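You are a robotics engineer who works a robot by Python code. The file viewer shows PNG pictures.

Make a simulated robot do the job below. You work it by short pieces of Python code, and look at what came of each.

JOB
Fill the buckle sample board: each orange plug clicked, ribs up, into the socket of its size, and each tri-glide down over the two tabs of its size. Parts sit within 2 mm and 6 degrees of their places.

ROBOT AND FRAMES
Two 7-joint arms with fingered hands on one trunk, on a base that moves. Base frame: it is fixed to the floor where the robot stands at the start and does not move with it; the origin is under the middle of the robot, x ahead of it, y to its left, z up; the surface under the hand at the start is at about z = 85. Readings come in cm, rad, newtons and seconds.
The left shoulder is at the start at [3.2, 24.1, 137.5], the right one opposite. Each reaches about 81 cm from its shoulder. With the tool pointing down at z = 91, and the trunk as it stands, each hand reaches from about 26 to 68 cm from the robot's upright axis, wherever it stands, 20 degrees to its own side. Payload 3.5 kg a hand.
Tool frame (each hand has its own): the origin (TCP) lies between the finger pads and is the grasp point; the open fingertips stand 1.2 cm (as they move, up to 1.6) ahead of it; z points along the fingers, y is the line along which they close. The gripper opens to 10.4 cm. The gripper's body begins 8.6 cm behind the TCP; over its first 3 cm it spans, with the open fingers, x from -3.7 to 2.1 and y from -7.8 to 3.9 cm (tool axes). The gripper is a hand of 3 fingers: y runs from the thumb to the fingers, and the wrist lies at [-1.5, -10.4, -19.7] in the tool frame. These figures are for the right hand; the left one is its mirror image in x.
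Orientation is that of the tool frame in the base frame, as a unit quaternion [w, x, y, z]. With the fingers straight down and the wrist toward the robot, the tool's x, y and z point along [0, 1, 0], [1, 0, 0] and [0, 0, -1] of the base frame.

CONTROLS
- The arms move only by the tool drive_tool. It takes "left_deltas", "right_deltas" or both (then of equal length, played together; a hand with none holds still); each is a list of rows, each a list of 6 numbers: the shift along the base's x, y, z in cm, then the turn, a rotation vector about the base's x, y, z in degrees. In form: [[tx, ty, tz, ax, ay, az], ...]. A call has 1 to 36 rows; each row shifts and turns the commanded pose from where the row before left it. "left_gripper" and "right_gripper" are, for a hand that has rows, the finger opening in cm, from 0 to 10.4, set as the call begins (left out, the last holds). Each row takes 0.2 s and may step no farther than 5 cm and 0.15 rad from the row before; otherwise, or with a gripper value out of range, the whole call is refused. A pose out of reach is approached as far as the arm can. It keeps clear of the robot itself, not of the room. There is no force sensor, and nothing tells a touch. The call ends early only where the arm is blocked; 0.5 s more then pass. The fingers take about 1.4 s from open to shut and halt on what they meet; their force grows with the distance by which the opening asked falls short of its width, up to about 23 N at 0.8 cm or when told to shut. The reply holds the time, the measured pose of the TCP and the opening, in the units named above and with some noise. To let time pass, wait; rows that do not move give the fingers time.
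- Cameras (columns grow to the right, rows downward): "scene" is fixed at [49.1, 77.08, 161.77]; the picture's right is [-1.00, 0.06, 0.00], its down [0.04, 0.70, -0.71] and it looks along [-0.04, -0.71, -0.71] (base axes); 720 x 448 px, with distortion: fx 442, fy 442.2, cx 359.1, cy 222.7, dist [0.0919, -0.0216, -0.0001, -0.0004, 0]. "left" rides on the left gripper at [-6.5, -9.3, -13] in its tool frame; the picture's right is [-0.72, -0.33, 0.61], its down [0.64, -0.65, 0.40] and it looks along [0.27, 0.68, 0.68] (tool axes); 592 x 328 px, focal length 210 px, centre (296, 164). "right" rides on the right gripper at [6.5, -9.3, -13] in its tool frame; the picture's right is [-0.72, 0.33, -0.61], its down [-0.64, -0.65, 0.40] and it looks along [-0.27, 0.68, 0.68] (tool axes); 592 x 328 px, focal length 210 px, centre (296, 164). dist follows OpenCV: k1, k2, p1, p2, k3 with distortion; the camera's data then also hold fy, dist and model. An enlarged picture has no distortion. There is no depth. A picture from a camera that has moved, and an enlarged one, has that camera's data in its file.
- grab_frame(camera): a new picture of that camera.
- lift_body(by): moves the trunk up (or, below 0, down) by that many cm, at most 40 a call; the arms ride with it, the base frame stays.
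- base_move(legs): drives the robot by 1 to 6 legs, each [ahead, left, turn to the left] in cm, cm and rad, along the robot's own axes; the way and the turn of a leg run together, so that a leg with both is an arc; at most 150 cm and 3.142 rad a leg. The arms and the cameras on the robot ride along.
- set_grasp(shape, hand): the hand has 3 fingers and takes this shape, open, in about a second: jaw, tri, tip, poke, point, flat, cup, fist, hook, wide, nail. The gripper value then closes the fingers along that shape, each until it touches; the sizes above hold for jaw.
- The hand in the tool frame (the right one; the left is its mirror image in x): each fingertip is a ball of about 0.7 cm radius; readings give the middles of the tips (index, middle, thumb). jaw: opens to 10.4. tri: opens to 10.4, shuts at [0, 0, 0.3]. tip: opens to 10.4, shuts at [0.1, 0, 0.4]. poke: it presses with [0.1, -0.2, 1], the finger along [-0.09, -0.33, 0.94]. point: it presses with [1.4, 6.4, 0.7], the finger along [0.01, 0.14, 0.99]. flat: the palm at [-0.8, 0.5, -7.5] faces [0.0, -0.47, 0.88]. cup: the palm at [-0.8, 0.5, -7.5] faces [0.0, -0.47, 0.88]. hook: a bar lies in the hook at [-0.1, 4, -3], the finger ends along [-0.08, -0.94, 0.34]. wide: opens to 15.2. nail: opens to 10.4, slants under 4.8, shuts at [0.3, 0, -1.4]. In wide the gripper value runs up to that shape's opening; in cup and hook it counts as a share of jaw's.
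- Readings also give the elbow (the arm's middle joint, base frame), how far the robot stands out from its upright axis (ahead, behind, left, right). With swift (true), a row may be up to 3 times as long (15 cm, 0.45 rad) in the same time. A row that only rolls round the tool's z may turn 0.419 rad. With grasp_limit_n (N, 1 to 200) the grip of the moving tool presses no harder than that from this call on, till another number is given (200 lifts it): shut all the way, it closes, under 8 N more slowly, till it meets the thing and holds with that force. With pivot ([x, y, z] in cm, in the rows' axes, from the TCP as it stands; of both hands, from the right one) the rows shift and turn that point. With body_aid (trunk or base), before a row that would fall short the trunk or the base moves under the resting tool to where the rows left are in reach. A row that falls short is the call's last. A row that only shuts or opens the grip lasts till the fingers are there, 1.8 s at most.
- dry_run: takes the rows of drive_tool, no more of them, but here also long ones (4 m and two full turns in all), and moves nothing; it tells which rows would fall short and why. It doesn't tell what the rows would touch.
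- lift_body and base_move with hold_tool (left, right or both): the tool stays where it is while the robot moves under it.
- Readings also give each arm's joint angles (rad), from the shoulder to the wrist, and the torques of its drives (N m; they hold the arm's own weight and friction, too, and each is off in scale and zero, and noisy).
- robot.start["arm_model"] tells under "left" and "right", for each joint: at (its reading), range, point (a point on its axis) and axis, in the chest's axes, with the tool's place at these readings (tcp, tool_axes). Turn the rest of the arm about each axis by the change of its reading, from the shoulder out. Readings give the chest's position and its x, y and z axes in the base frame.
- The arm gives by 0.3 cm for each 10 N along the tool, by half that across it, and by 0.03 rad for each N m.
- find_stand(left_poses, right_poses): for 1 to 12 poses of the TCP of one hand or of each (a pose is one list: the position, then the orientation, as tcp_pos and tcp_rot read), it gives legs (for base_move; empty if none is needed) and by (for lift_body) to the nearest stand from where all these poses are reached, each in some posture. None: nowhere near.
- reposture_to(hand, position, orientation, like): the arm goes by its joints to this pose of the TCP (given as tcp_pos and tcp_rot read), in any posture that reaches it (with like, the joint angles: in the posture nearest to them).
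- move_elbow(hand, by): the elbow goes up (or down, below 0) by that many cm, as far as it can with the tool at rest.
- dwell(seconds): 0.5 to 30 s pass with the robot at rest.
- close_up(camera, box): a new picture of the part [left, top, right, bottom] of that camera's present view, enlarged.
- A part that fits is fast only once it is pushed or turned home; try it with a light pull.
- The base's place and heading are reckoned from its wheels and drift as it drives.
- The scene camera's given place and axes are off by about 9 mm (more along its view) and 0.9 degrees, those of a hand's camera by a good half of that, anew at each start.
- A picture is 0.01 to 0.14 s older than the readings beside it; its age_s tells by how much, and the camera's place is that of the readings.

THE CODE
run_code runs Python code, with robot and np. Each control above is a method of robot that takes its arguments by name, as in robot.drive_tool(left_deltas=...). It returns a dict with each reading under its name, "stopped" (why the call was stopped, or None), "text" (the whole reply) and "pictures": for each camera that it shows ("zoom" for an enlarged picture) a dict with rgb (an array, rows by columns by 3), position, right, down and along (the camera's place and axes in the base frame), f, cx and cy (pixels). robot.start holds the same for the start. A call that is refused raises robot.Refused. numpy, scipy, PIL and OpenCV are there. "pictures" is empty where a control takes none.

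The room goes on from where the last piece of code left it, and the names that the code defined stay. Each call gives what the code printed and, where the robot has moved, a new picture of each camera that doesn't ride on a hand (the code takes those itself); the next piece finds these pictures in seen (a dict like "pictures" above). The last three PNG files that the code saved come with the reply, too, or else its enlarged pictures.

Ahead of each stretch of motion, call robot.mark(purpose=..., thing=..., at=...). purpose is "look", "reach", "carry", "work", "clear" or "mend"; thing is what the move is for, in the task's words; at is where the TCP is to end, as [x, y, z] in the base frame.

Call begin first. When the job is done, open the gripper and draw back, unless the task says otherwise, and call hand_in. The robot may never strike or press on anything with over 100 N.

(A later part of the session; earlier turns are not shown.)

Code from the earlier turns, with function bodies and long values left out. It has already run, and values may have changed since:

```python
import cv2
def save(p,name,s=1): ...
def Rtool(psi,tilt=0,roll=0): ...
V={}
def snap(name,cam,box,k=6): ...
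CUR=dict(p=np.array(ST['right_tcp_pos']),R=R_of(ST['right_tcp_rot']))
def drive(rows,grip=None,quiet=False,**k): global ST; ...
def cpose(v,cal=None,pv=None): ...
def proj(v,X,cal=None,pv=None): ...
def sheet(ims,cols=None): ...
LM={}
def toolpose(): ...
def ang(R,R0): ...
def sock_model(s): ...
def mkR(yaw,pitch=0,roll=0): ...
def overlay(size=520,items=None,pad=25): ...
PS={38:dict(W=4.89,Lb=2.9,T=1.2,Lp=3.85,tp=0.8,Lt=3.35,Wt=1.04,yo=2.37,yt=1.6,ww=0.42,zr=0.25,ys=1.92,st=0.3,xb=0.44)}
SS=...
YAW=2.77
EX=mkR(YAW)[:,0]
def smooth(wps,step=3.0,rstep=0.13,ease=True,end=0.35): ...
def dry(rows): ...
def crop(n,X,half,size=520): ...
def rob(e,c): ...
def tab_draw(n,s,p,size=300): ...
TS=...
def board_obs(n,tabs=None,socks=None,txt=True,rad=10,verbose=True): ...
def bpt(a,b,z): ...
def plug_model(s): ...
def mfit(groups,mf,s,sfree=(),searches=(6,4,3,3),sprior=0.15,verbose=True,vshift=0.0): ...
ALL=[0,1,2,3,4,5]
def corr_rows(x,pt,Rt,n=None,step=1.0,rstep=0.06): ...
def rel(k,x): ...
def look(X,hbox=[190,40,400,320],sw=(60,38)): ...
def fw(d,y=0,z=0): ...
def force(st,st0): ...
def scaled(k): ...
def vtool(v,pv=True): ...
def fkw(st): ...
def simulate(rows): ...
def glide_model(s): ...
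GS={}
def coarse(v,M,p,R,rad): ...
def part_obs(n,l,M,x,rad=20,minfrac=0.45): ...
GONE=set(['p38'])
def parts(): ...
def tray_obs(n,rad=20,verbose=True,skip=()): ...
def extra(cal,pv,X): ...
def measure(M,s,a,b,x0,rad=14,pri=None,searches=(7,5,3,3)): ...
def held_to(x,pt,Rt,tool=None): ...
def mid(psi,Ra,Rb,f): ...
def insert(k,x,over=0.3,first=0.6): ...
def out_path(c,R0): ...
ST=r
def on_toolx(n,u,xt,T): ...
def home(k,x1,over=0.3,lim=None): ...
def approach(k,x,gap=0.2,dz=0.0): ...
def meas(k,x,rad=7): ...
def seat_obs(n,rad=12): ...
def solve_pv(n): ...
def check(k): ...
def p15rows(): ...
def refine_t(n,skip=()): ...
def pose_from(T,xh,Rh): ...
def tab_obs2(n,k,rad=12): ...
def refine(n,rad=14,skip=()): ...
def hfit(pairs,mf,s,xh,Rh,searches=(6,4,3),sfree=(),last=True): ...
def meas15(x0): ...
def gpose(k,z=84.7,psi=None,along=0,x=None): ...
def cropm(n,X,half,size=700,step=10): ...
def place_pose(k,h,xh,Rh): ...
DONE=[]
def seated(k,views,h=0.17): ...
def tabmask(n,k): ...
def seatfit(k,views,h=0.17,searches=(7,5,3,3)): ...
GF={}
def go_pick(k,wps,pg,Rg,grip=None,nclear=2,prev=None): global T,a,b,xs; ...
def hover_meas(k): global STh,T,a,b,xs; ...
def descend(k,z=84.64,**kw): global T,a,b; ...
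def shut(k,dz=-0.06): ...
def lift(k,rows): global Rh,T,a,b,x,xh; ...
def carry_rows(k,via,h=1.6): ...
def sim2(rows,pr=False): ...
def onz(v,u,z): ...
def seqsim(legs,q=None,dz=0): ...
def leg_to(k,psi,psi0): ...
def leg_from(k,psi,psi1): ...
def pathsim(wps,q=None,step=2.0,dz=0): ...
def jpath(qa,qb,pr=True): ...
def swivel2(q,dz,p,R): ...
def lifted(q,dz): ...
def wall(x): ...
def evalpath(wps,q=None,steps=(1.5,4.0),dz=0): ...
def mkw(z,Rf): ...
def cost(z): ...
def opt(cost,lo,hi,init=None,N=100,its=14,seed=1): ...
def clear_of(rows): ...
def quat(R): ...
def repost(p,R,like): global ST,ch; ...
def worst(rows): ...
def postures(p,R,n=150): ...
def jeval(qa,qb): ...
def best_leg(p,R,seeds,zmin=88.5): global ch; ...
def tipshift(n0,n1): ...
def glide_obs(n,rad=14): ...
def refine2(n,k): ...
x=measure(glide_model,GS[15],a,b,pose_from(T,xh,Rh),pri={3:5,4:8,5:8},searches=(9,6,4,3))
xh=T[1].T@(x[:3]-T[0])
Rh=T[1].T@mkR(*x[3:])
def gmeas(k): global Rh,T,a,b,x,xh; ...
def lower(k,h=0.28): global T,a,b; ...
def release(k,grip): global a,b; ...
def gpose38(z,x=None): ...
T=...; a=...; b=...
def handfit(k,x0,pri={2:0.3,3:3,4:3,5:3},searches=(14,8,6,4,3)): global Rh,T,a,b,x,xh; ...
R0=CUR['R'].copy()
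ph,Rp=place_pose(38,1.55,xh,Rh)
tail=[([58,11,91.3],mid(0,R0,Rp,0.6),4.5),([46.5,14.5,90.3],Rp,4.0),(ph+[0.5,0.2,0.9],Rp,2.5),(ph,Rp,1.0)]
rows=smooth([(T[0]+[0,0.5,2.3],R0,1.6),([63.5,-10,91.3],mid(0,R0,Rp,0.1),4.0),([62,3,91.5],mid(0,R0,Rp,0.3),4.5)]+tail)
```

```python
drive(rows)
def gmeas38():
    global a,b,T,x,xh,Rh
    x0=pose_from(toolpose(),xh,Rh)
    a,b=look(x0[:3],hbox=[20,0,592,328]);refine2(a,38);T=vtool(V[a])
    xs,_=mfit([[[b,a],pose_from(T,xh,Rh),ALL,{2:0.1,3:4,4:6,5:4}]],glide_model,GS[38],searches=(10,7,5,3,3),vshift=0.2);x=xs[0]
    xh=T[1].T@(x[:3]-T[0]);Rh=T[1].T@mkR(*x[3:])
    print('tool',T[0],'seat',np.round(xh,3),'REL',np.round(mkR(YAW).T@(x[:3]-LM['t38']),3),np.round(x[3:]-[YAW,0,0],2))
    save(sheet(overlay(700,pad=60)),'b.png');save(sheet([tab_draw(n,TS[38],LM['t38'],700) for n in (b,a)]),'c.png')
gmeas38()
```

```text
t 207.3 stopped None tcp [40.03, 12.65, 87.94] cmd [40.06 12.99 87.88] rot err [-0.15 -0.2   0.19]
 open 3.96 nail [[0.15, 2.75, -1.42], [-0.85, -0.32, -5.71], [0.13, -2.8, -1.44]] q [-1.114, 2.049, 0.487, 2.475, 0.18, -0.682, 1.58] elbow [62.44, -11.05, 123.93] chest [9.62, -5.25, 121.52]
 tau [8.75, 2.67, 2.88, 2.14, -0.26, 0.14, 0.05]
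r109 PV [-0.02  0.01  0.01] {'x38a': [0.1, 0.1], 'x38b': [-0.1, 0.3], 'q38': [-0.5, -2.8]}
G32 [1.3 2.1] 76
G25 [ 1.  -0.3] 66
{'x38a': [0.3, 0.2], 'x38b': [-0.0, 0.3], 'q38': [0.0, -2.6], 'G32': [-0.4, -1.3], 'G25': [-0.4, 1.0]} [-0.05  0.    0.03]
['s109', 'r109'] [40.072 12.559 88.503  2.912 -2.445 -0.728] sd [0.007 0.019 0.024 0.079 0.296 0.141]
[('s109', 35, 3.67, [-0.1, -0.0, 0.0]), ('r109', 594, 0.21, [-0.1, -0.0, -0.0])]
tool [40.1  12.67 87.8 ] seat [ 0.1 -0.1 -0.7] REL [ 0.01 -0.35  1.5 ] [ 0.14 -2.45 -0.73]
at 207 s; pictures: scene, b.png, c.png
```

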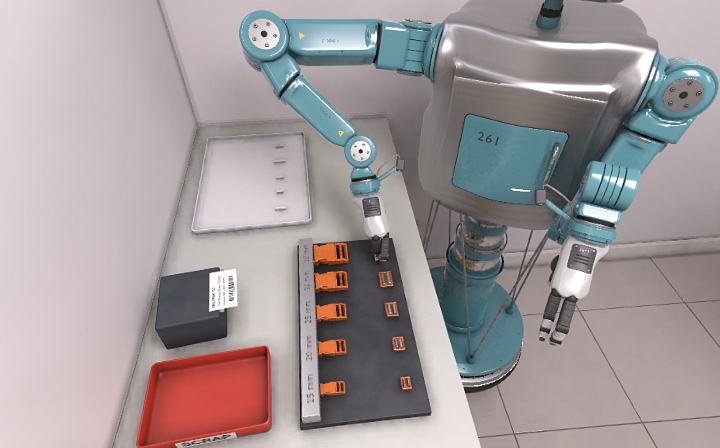

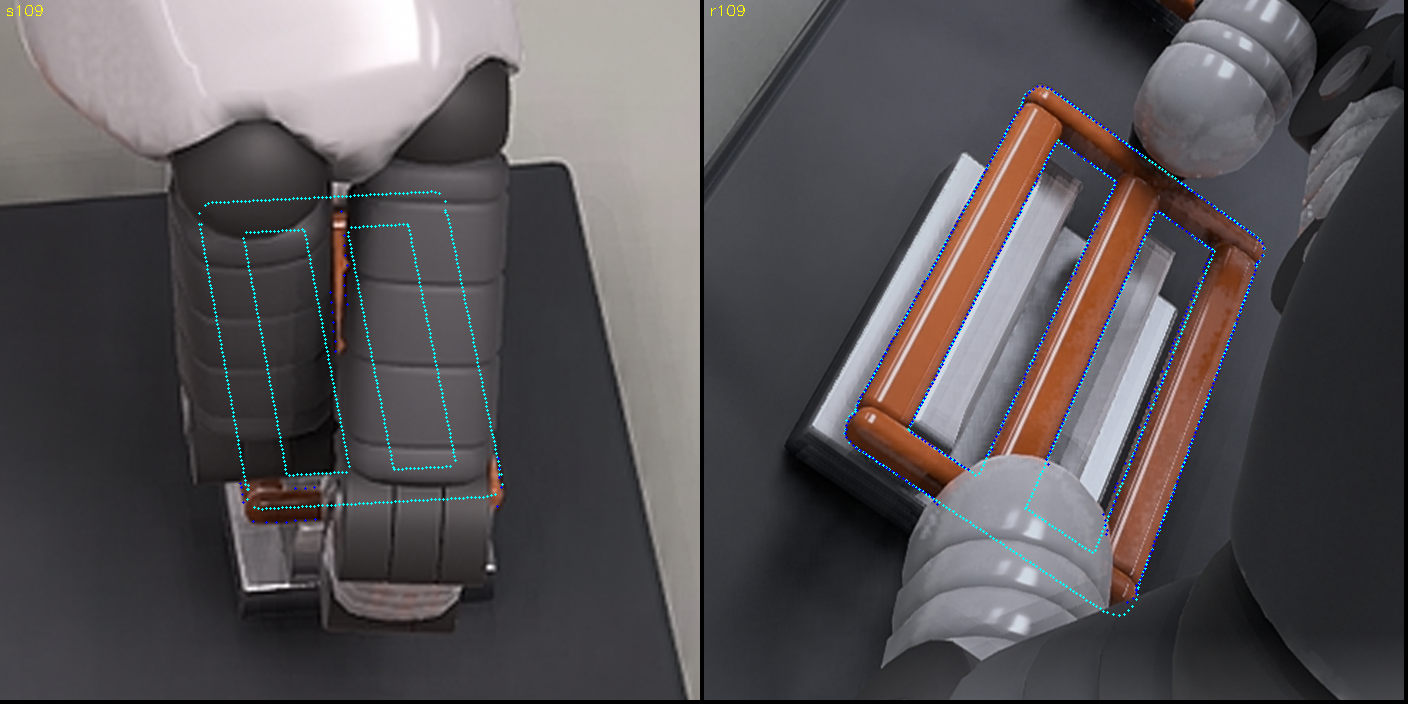

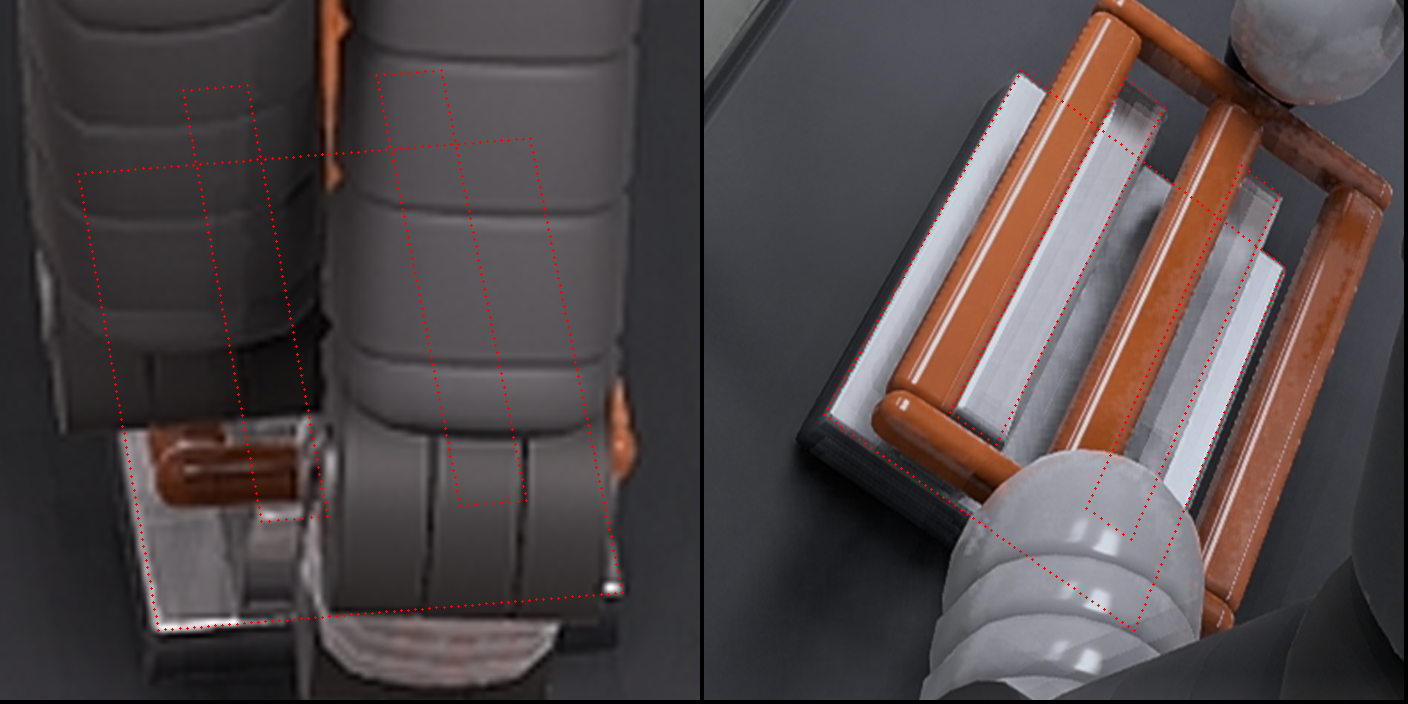

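```python
def railmask(n,x):
    v=V[n];m=np.ones(v['rgb'].shape[:2],np.uint8);R=mkR(*x[3:]);s=GS[38]
    for x0_,x1_ in ((0.75,1.75),(-1.8,-1.42)):
        P=np.array([[i,s['L']/2+j,k] for i in(x0_,x1_) for j in(-0.12,0.4) for k in(-0.45,0.0)]);cv2.fillConvexPoly(m,cv2.convexHull(proj(v,P@R.T+x[:3]).round().astype(np.int32)),0)
    v['mask']=m
ray=x[:3]-cpose(V[a])[0];ray/=np.linalg.norm(ray);x1=x.copy();x1[:3]+=ray*0.17;railmask(b,x1)
s=dict(GS[38]);s.update(L=s['L']*1.009,W=s['W']*1.009)
xs,s=mfit([[[b,a],x1,ALL,{2:0.3,3:4,4:6,5:4}]],glide_model,s,sfree=['L','W','t','rw','bw','cw'],searches=(4,3,3),vshift=0.1,sprior=0.03)
print('REL',np.round(mkR(YAW).T@(xs[0][:3]-LM['t38']),3),np.round(xs[0][3:]-[YAW,0,0],2),'seat',T[1].T@(xs[0][:3]-T[0]));save(sheet(overlay(750,pad=30)),'b.png')
```

```text
['s109', 'r109'] [40.107 12.65  88.387  2.889 -2.27  -0.784] sd [0.01  0.021 0.03  0.215 0.363 0.738]
{'L': 4.57, 'W': 2.994, 't': 0.379, 'rw': 0.338, 'bw': 0.487, 'cw': 0.489}
[('s109', 10, 0.18, [0.0, 0.0, 0.0]), ('r109', 597, 0.1, [0.0, 0.0, 0.0])]
REL [ 0.04 -0.26  1.39] [ 0.12 -2.27 -0.78] seat [ 0.05 -0.01 -0.59]
at 207 s; pictures: b.png
```

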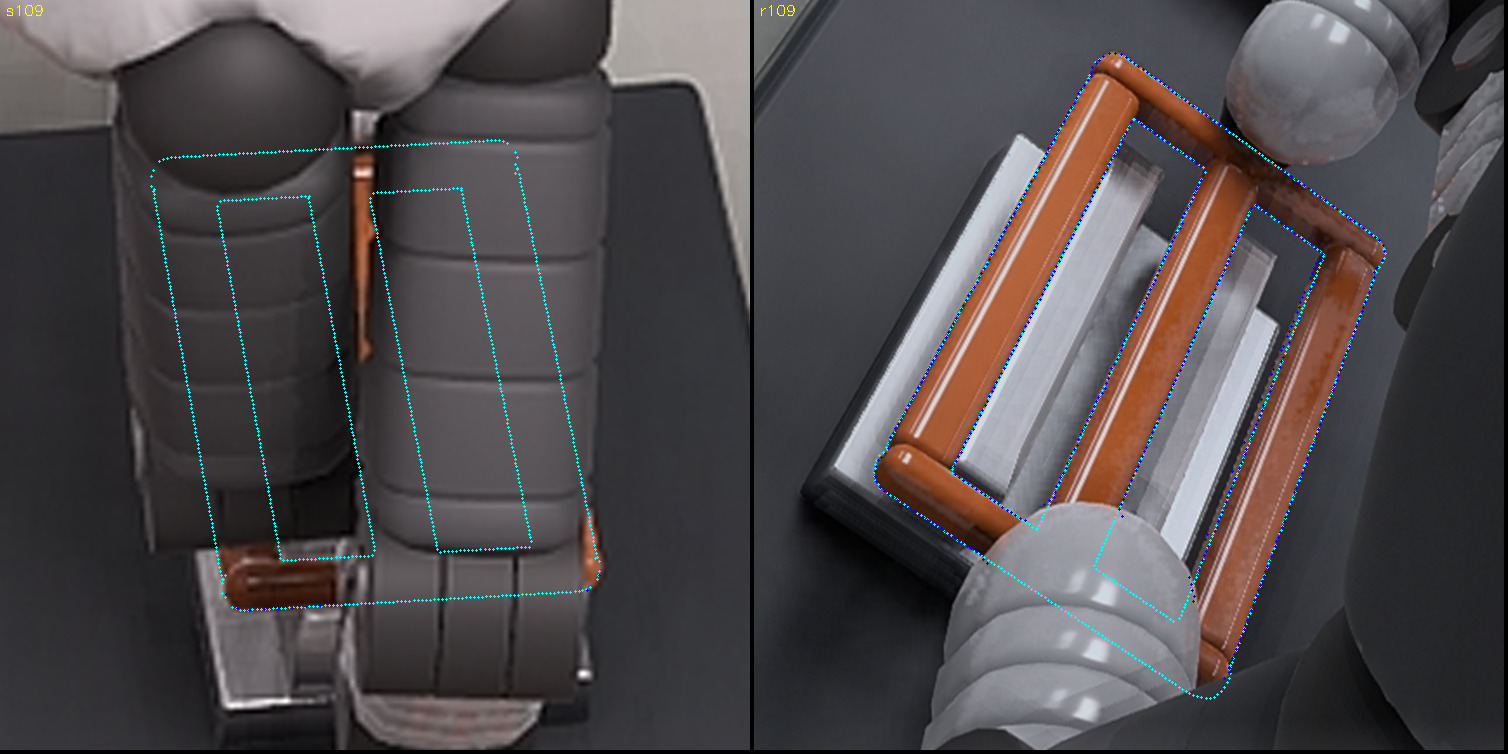

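```python
GS[38]=s;x=xs[0];xh=T[1].T@(x[:3]-T[0]);Rh=T[1].T@mkR(*x[3:])
def gmeas38():
    global a,b,T,x,xh,Rh
    x0=pose_from(toolpose(),xh,Rh)
    a,b=look(x0[:3],hbox=[20,0,592,328]);refine2(a,38);T=vtool(V[a])
    xs,_=mfit([[[a],pose_from(T,xh,Rh),ALL,{2:0.1,3:4,4:6,5:4}]],glide_model,GS[38],searches=(8,5,3),vshift=0.2);railmask(b,xs[0])
    xs,_=mfit([[[b,a],xs[0],ALL,{2:0.1,3:4,4:6,5:4}]],glide_model,GS[38],searches=(4,3,3),vshift=0.1);x=xs[0]
    xh=T[1].T@(x[:3]-T[0]);Rh=T[1].T@mkR(*x[3:])
    print('tool',T[0],'seat',np.round(xh,3),'REL',np.round(mkR(YAW).T@(x[:3]-LM['t38']),3),np.round(x[3:]-[YAW,0,0],2))
    save(sheet(overlay(700,pad=30)),'b.png');save(sheet([tab_draw(n,TS[38],LM['t38'],700) for n in (b,a)]),'c.png')
rows=corr_rows(x,LM['t38']+[0,0,1.2],mkR(YAW),n=1);print(rows)
if dry(rows+[[0,0,-1,0,0,0]]): drive(rows);STh=ST;gmeas38()
```

```text
[[-0.0815414529715568, 0.26908518706365214, -0.18871280533950596, 0.6706888228260216, 2.3054888224169594, -0.10344087669577008]]
2 rows: every row is in reach
t 207.9 stopped None tcp [39.81, 13.1, 87.65] cmd [39.98 13.26 87.69] rot err [-0.21 -0.42 -0.07]
 open 3.96 nail [[0.15, 2.75, -1.42], [-0.85, -0.32, -5.71], [0.13, -2.8, -1.44]] q [-1.089, 2.051, 0.457, 2.461, 0.143, -0.637, 1.635] elbow [62.44, -11.05, 123.93] chest [9.36, -5.15, 121.31]
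 tau [7.96, 2.97, 3.43, 1.72, -0.4, 0.03, 0.06]
r110 PV [ 0.01 -0.03  0.03] {'x38b': [-0.0, 0.5], 'q38': [0.3, -1.4]}
G32 [ 2.  -0.3] 68
G25 [ 2.3 -2.3] 63
{'x38b': [0.4, 0.2], 'q38': [1.0, -1.8], 'G32': [-0.8, -0.2], 'G25': [-1.2, 1.9]} [ 0.   -0.04  0.02]
['r110'] [40.084 13.012 88.229  2.298 -0.438  0.038] sd [0.007 0.021 0.025 0.078 0.298 0.144]
[('r110', 598, 0.14, [-0.0, -0.0, 0.0])]
['s110', 'r110'] [40.088 13.027 88.212  2.303 -0.569  0.106] sd [0.005 0.015 0.018 0.077 0.271 0.132]
[('s110', 10, 0.37, [0.2, -0.0, 0.0]), ('r110', 598, 0.14, [-0.0, -0.0, -0.0])]
tool [40.05 13.04 87.64] seat [ 0.04 -0.   -0.57] REL [0.04 0.11 1.21] [-0.47 -0.57  0.11]
at 208 s; pictures: scene, b.png, c.png
```

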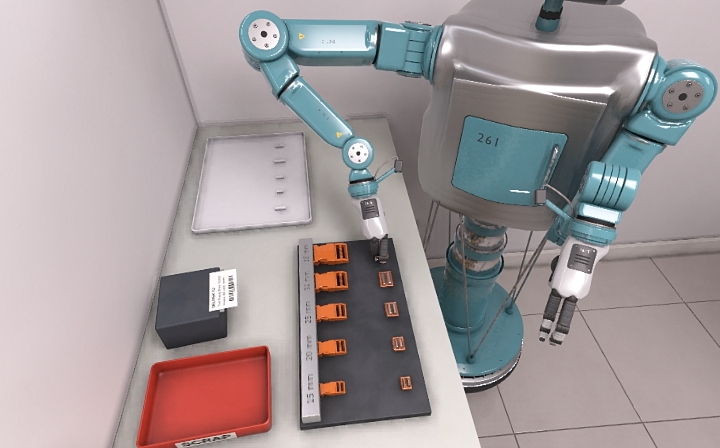

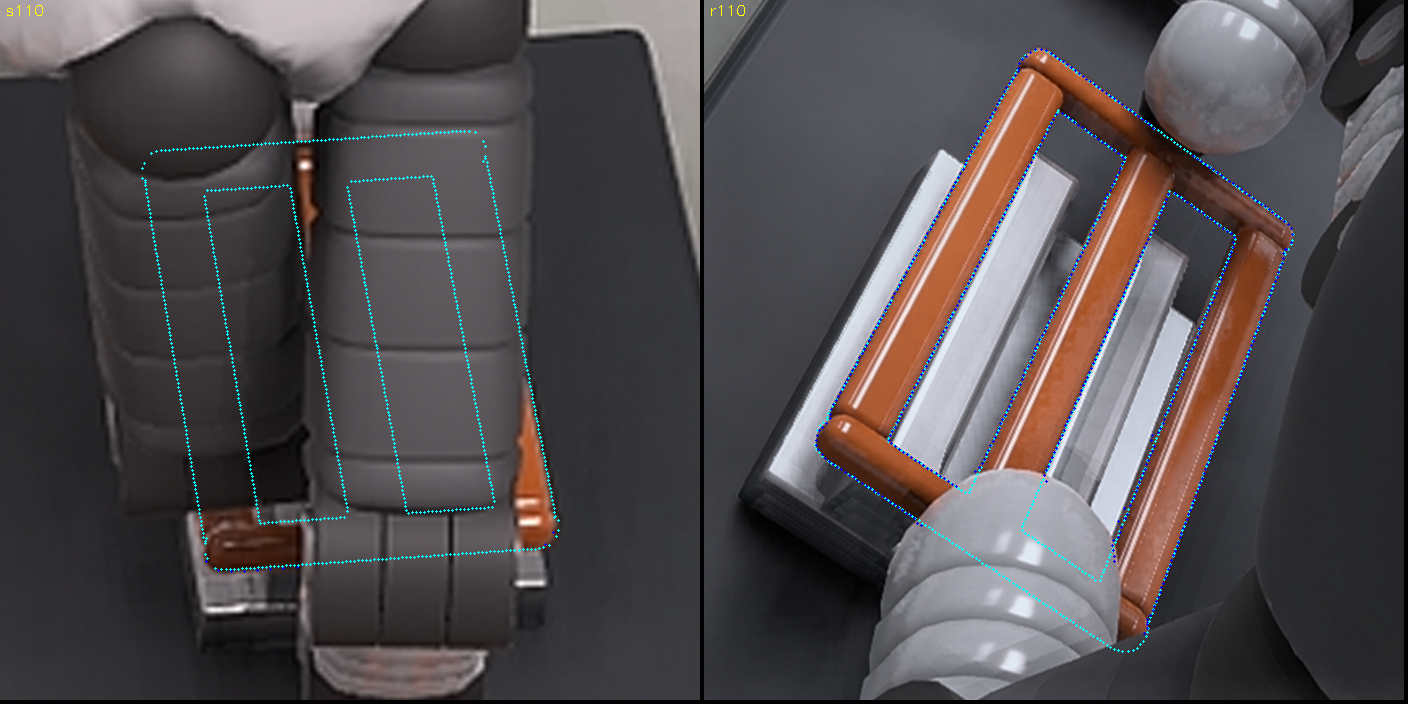

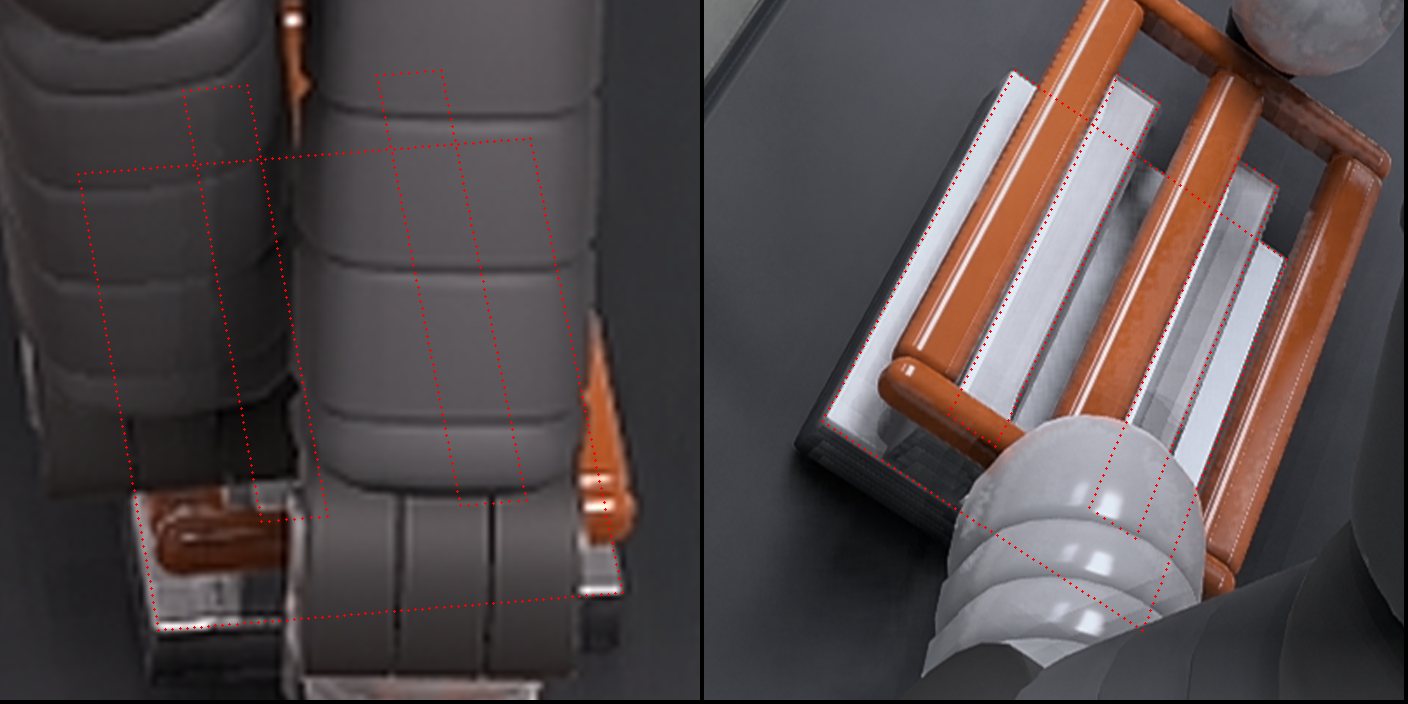

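```python
r=fw(-0.04,-0.12,-0.17);r[5]=0.45;drive([r]);gmeas38()
```

```text
t 208.5 stopped None tcp [39.91, 12.98, 87.55] cmd [39.95 13.14 87.52] rot err [-0.08 -0.07 -0.18]
 open 3.96 nail [[0.15, 2.75, -1.42], [-0.85, -0.32, -5.71], [0.13, -2.8, -1.44]] q [-1.093, 2.065, 0.436, 2.447, 0.103, -0.614, 1.672] elbow [62.11, -10.88, 124.22] chest [9.44, -5.43, 121.57]
 tau [8.19, 3.83, 3.5, 2.25, -0.37, -0.06, 0.11]
r111 PV [-0.02 -0.07 -0.02] {'x38b': [0.2, 0.6], 'q38': [-1.4, -1.7]}
G32 [4.5 1.7] 62
G25 [ 4.4 -0.2] 62
{'x38b': [0.6, 0.6], 'q38': [-0.0, -1.4], 'G32': [-2.0, -0.6], 'G25': [-2.2, 1.4]} [-0.07 -0.1   0.  ]
['r111'] [39.971 12.868 88.13   2.764  0.192  0.113] sd [0.007 0.021 0.025 0.077 0.299 0.146]
[('r111', 595, 0.16, [-0.1, 0.0, -0.0])]
['s111', 'r111'] [39.971 12.869 88.129  2.751  0.155  0.112] sd [0.005 0.015 0.017 0.076 0.26  0.132]
[('s111', 9, 0.1, [0.0, -0.0, 0.0]), ('r111', 594, 0.16, [-0.1, -0.0, -0.0])]
tool [39.94 12.91 87.52] seat [ 0.06 -0.03 -0.61] REL [-0.08 -0.04  1.13] [-0.02  0.16  0.11]
at 208 s; pictures: scene, b.png, c.png
```

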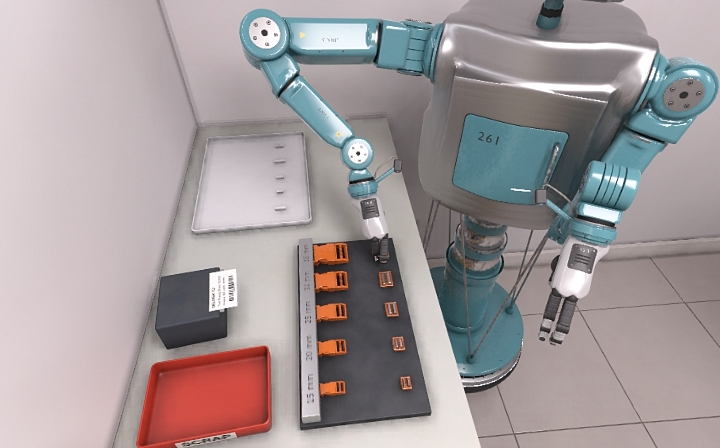

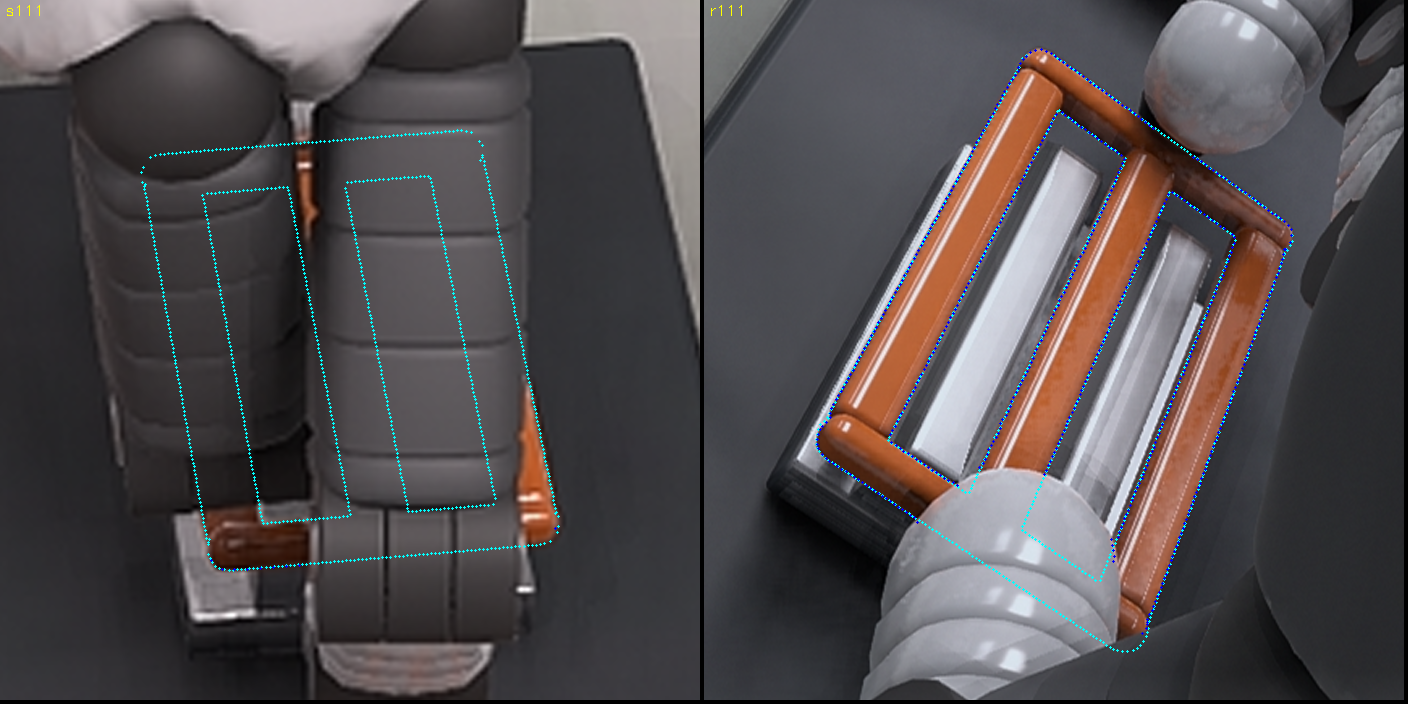

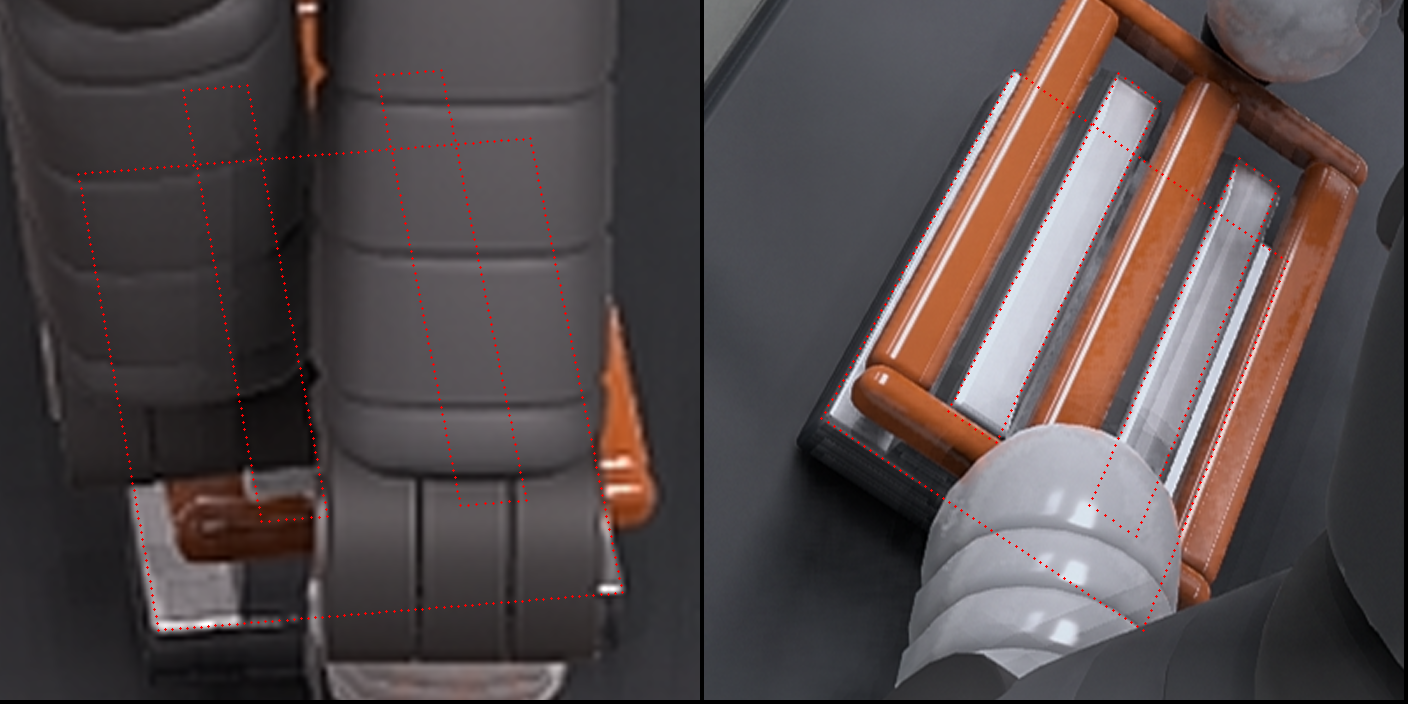

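```python
drive([fw(0.06,0.02,-0.24),fw(0,0,-0.29),fw(0,0,-0.32)]);print(force(ST,STh))
a,b=look(LM['t38'],hbox=[20,0,592,328]);refine2(a,38);T=vtool(V[a]);xp=pose_from(T,xh,Rh);print('by tool',mkR(YAW).T@(xp[:3]-LM['t38']))
seatfit(38,[a],h=xp[2]-LM['t38'][2]);save(sheet(overlay(750,pad=50)+[crop(b,LM['t38'],100,750)]),'b.png')
```

```text
t 209.5 stopped None tcp [40.0, 13.01, 86.58] cmd [40.01 13.16 86.67] rot err [-0.07 -0.08 -0.06]
 open 3.96 nail [[0.15, 2.75, -1.42], [-0.85, -0.32, -5.71], [0.13, -2.8, -1.44]] q [-1.103, 2.11, 0.401, 2.423, 0.01, -0.609, 1.775] elbow [61.8, -9.66, 124.71] chest [9.44, -5.48, 121.6]
 tau [8.5, 2.86, 2.0, 1.14, -0.08, -0.14, 0.0]
[ 2.41 -3.28  0.94]
r112 PV [ 0.01 -0.04  0.02] {'x38b': [0.0, 0.6], 'q38': [-0.0, -1.7]}
G32 [ 2.3 -0.5] 63
G25 [ 2.4 -2.5] 62
{'x38b': [0.4, 0.3], 'q38': [0.8, -2.2], 'G32': [-1.0, -0.1], 'G25': [-1.2, 2.0]} [-0.   -0.05  0.02]
by tool [ 0.04 -0.    0.26]
['r112'] [40.087 12.93  87.264  2.778 -0.213 -0.498] sd [0.013 0.043 0.054 0.111 0.431 0.23 ]
[('r112', 226, 0.06, [-0.1, 0.0, 0.0])]
REL [0.04 0.02 0.27] [ 0.01 -0.21 -0.5 ]
at 209 s; pictures: scene, b.png
```

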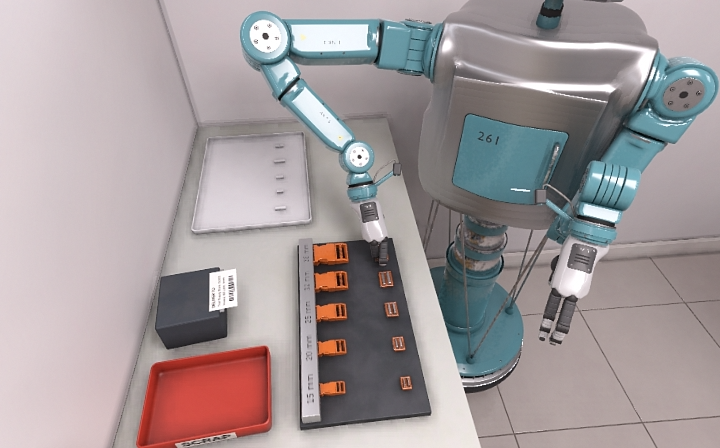

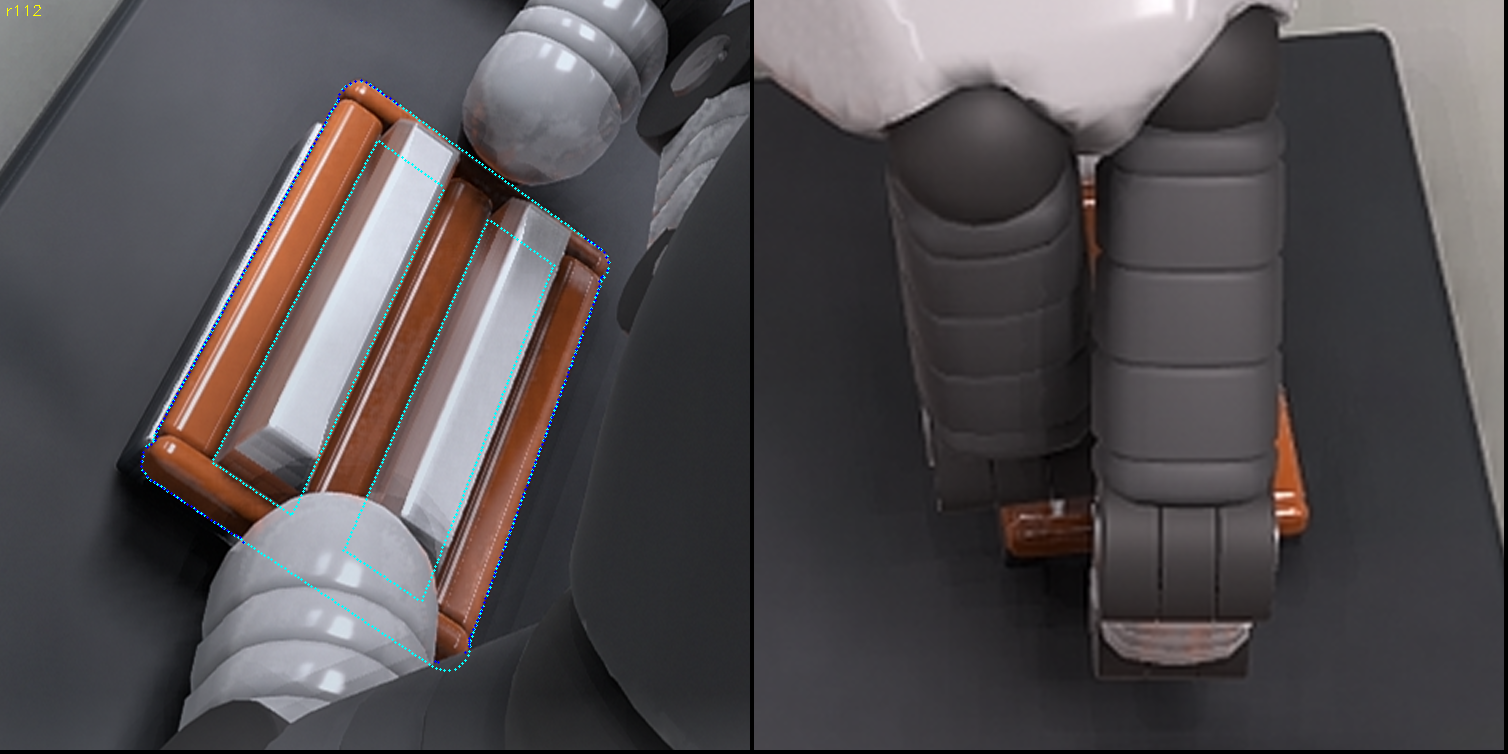

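```python
robot.mark(purpose='clear',thing='38 mm tri-glide',at=[61.0,3.0,98.0])
drive([[0]*6],grip=4.7)
a,b=look(LM['t38'],hbox=[20,0,592,328]);refine2(a,38);GF[38]=seatfit(38,[a],h=0.2);save(sheet(overlay(750,pad=50)+[crop(b,LM['t38'],100,750)]),'b.png')
CUR['p'],CUR['R']=vtool(V[a]);p0,R0=CUR['p'].copy(),CUR['R'].copy();ch=(np.array(ST['chest position']),np.array(ST['chest axes']).T)
rows=smooth([(p0+[0,0,1.7],R0,1.7),(p0+[2.5,0.5,4],R0,3.3),([50,13,95],Rtool(88),4.5),([61,5,98],Rtool(80),4.5)]);dry(rows);sim2(rows,True);print(worst(rows))
```

```text
t 210.8 stopped None tcp [40.05, 13.04, 86.54] cmd [40.01 13.16 86.67] rot err [-0.19 -0.08 -0.06]
 open 4.64 nail [[0.08, 3.0, -1.36], [-0.86, -0.42, -4.82], [0.07, -3.1, -1.36]] q [-1.105, 2.11, 0.401, 2.421, 0.01, -0.609, 1.775] elbow [61.88, -9.72, 124.35] chest [9.48, -5.4, 121.58]
 tau [9.01, 3.03, 3.08, 1.9, -0.32, -0.01, 0.09]
r113 PV [ 0.   -0.04 -0.01] {'x38b': [-0.3, 0.6], 'q38': [0.5, -1.2]}
G32 [ 1.  -1.2] 64
G25 [ 1.3 -2.7] 62
{'x38b': [0.1, 0.3], 'q38': [0.9, -1.9], 'G32': [-0.5, -0.0], 'G25': [-0.7, 1.6]} [ 0.01 -0.04 -0.03]
['r113'] [40.081 12.95  87.261  2.756 -0.374 -0.59 ] sd [0.013 0.041 0.052 0.114 0.362 0.198]
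[('r113', 236, 0.07, [-0.0, 0.0, 0.0])]
REL [0.03 0.04 0.26] [-0.01 -0.37 -0.59]
8 rows: every row is in reach
[40.1 13.  88.1] [ 61.8 -10.1 125.7] [ 45.    2.3 107.1] [-1.02  2.11  0.37  2.45  0.06 -0.6   1.76] True
[41.9 13.3 89.9] [ 61.5 -11.6 128. ] [ 46.9   2.7 109. ] [-0.85  2.1   0.26  2.44  0.15 -0.51  1.7 ] True
[44.9 13.3 92. ] [ 60.8 -13.  131.1] [ 48.7   2.7 111.3] [-0.63  2.12  0.1   2.44  0.24 -0.45  1.66] True
[48.3 13.1 94. ] [ 59.5 -13.9 134.3] [ 50.3   2.5 113.6] [-0.44  2.18 -0.04  2.43  0.32 -0.41  1.64] True
[51.6 11.8 95.4] [ 58.2 -15.9 136.5] [ 52.5   1.3 115.2] [-0.27  2.21 -0.21  2.41  0.34 -0.34  1.62] True
[54.7  9.6 96.3] [ 57.1 -18.6 137.7] [ 55.2  -1.  116. ] [-0.1   2.22 -0.41  2.38  0.32 -0.22  1.6 ] True
[57.9  7.3 97.1] [ 56.  -20.7 138.7] [ 58.   -3.3 116.9] [ 0.03  2.25 -0.58  2.33  0.3  -0.11  1.59] True
[61.  5. 98.] [ 54.9 -22.2 139.4] [ 60.7  -5.5 117.7] [ 0.12  2.28 -0.72  2.26  0.29  0.    1.59] True
8 elbow end [ 54.9 -22.2 139.4] min y -22.2 max x 61.8 [ 0.12  2.28 -0.72  2.26  0.29  0.    1.59] True
[np.float64(20.0), np.float64(20.3), np.float64(20.1), np.float64(19.7), np.float64(17.8), np.float64(14.9), np.float64(12.6), np.float64(10.9)]
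at 211 s; pictures: scene, b.png
```

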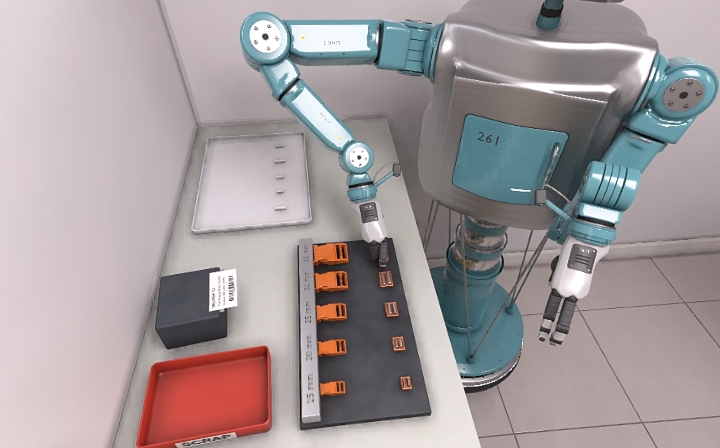

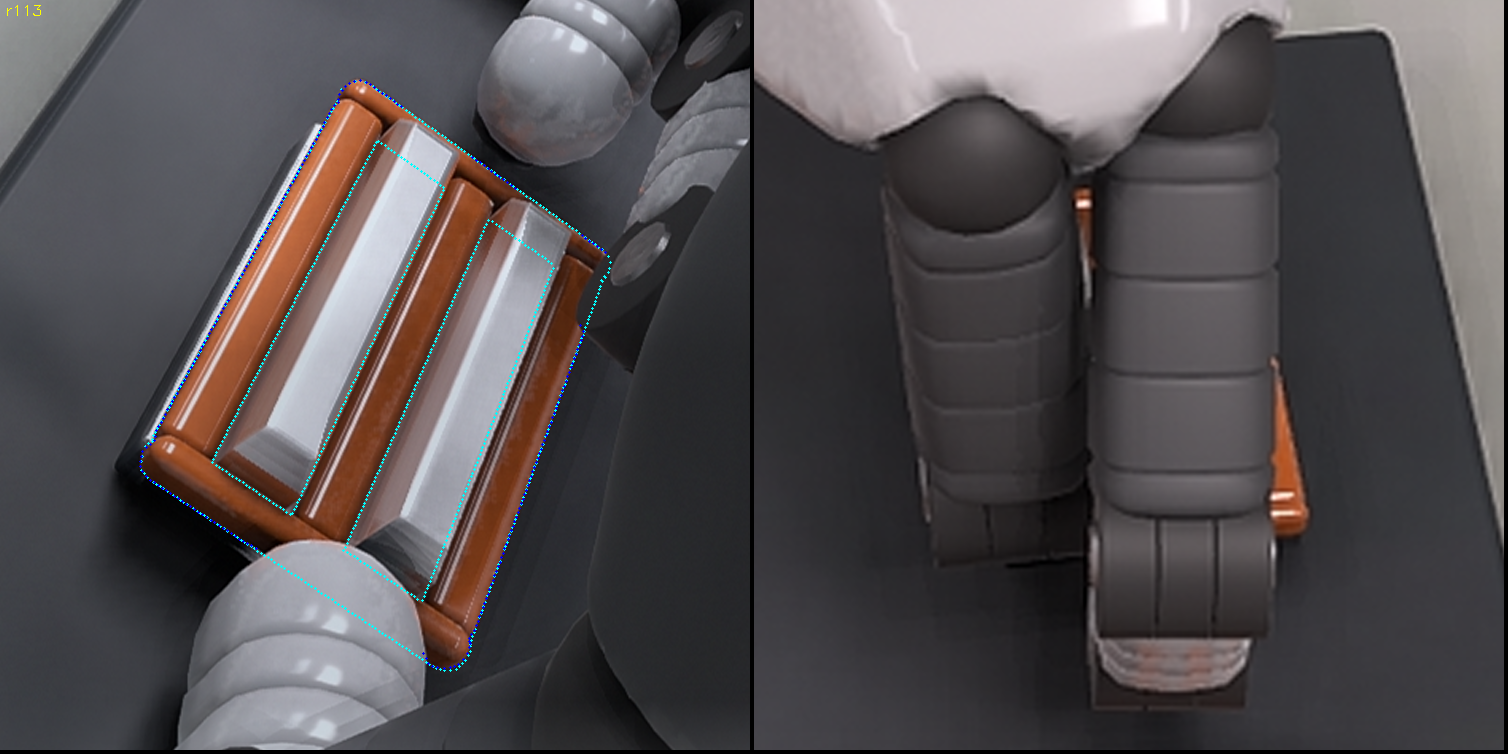

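```python
DONE.append(38)
drive(rows[:3],quiet=True);drive(rows[3:],grip=10.4)
v=snap('sF','scene',[295,230,435,430]);save(v,'a.png',1)
ims=[]
for k in (38,32,25,20,15):
    tabmask('sF',k)
    xs,_=mfit([[['sF'],np.r_[LM['t%d'%k]+[0,0,0.2],YAW,0,0],[0,1,3],{}]],glide_model,GS[k],searches=(5,3,3),verbose=False);V['sF'].pop('mask')
    print(k,'tri-glide off its place',np.round(mkR(YAW).T@(xs[0][:3]-LM['t%d'%k]-[0,0,0.2]),2),'yaw',round(xs[0][3]-YAW,1))
    ims.append(crop('sF',LM['t%d'%k]+[0,0,0.3],75,380))
for k in (38,32,25,20,15):
    xs,_=mfit([[['sF'],np.r_[LM['s%d'%k]-EX*0.07,YAW,0,0],[0,1,3],{}]],lambda s:[(P,t if i<3 else None) for i,(P,t) in enumerate(plug_model(s))]+[(P+[0.07,0,0],None) for P,_ in sock_model(SS[k])],PS[k],searches=(5,3,3),verbose=False)
    print(k,'plug off its place',np.round(mkR(YAW).T@(xs[0][:3]-LM['s%d'%k]),2),'yaw',round(xs[0][3]-YAW,1))
save(sheet(ims,5),'b.png')
save(sheet([crop('sF',LM['s%d'%k]+EX*0.4,{38:125,32:115,25:105,20:95,15:85}[k],520) for k in (38,32,25,20,15)],3),'c.png')
```

```text
t 213.3 stopped None tcp [60.93, 5.0, 97.93] cmd [61.  5. 98.] rot err [-0.01 -0.11  0.36]
 open 9.86 nail [[0.01, 5.9, 0.18], [-0.9, -0.34, -4.71], [0.0, -5.89, 0.24]] q [0.126, 2.269, -0.723, 2.26, 0.276, 0.005, 1.587] elbow [55.08, -22.05, 139.34] chest [9.41, -5.32, 121.55]
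 tau [4.93, 11.45, 3.08, -1.45, 0.14, -0.09, 0.13]
38 tri-glide off its place [0.04 0.02 0.  ] yaw 0.1
32 tri-glide off its place [ 0.02 -0.05  0.  ] yaw -0.5
25 tri-glide off its place [ 0.02 -0.07  0.  ] yaw 0.7
20 tri-glide off its place [-0.07 -0.01  0.  ] yaw 0.2
15 tri-glide off its place [-0.02 -0.02  0.  ] yaw -0.1
38 plug off its place [-0.04 -0.    0.  ] yaw 0.1
32 plug off its place [-0.1 -0.   0. ] yaw 0.1
25 plug off its place [-0.02  0.    0.  ] yaw 0.0
20 plug off its place [-0.03 -0.    0.  ] yaw 0.1
15 plug off its place [-0.03  0.    0.  ] yaw 0.1
at 213 s; pictures: scene, a.png, b.png, c.png
```

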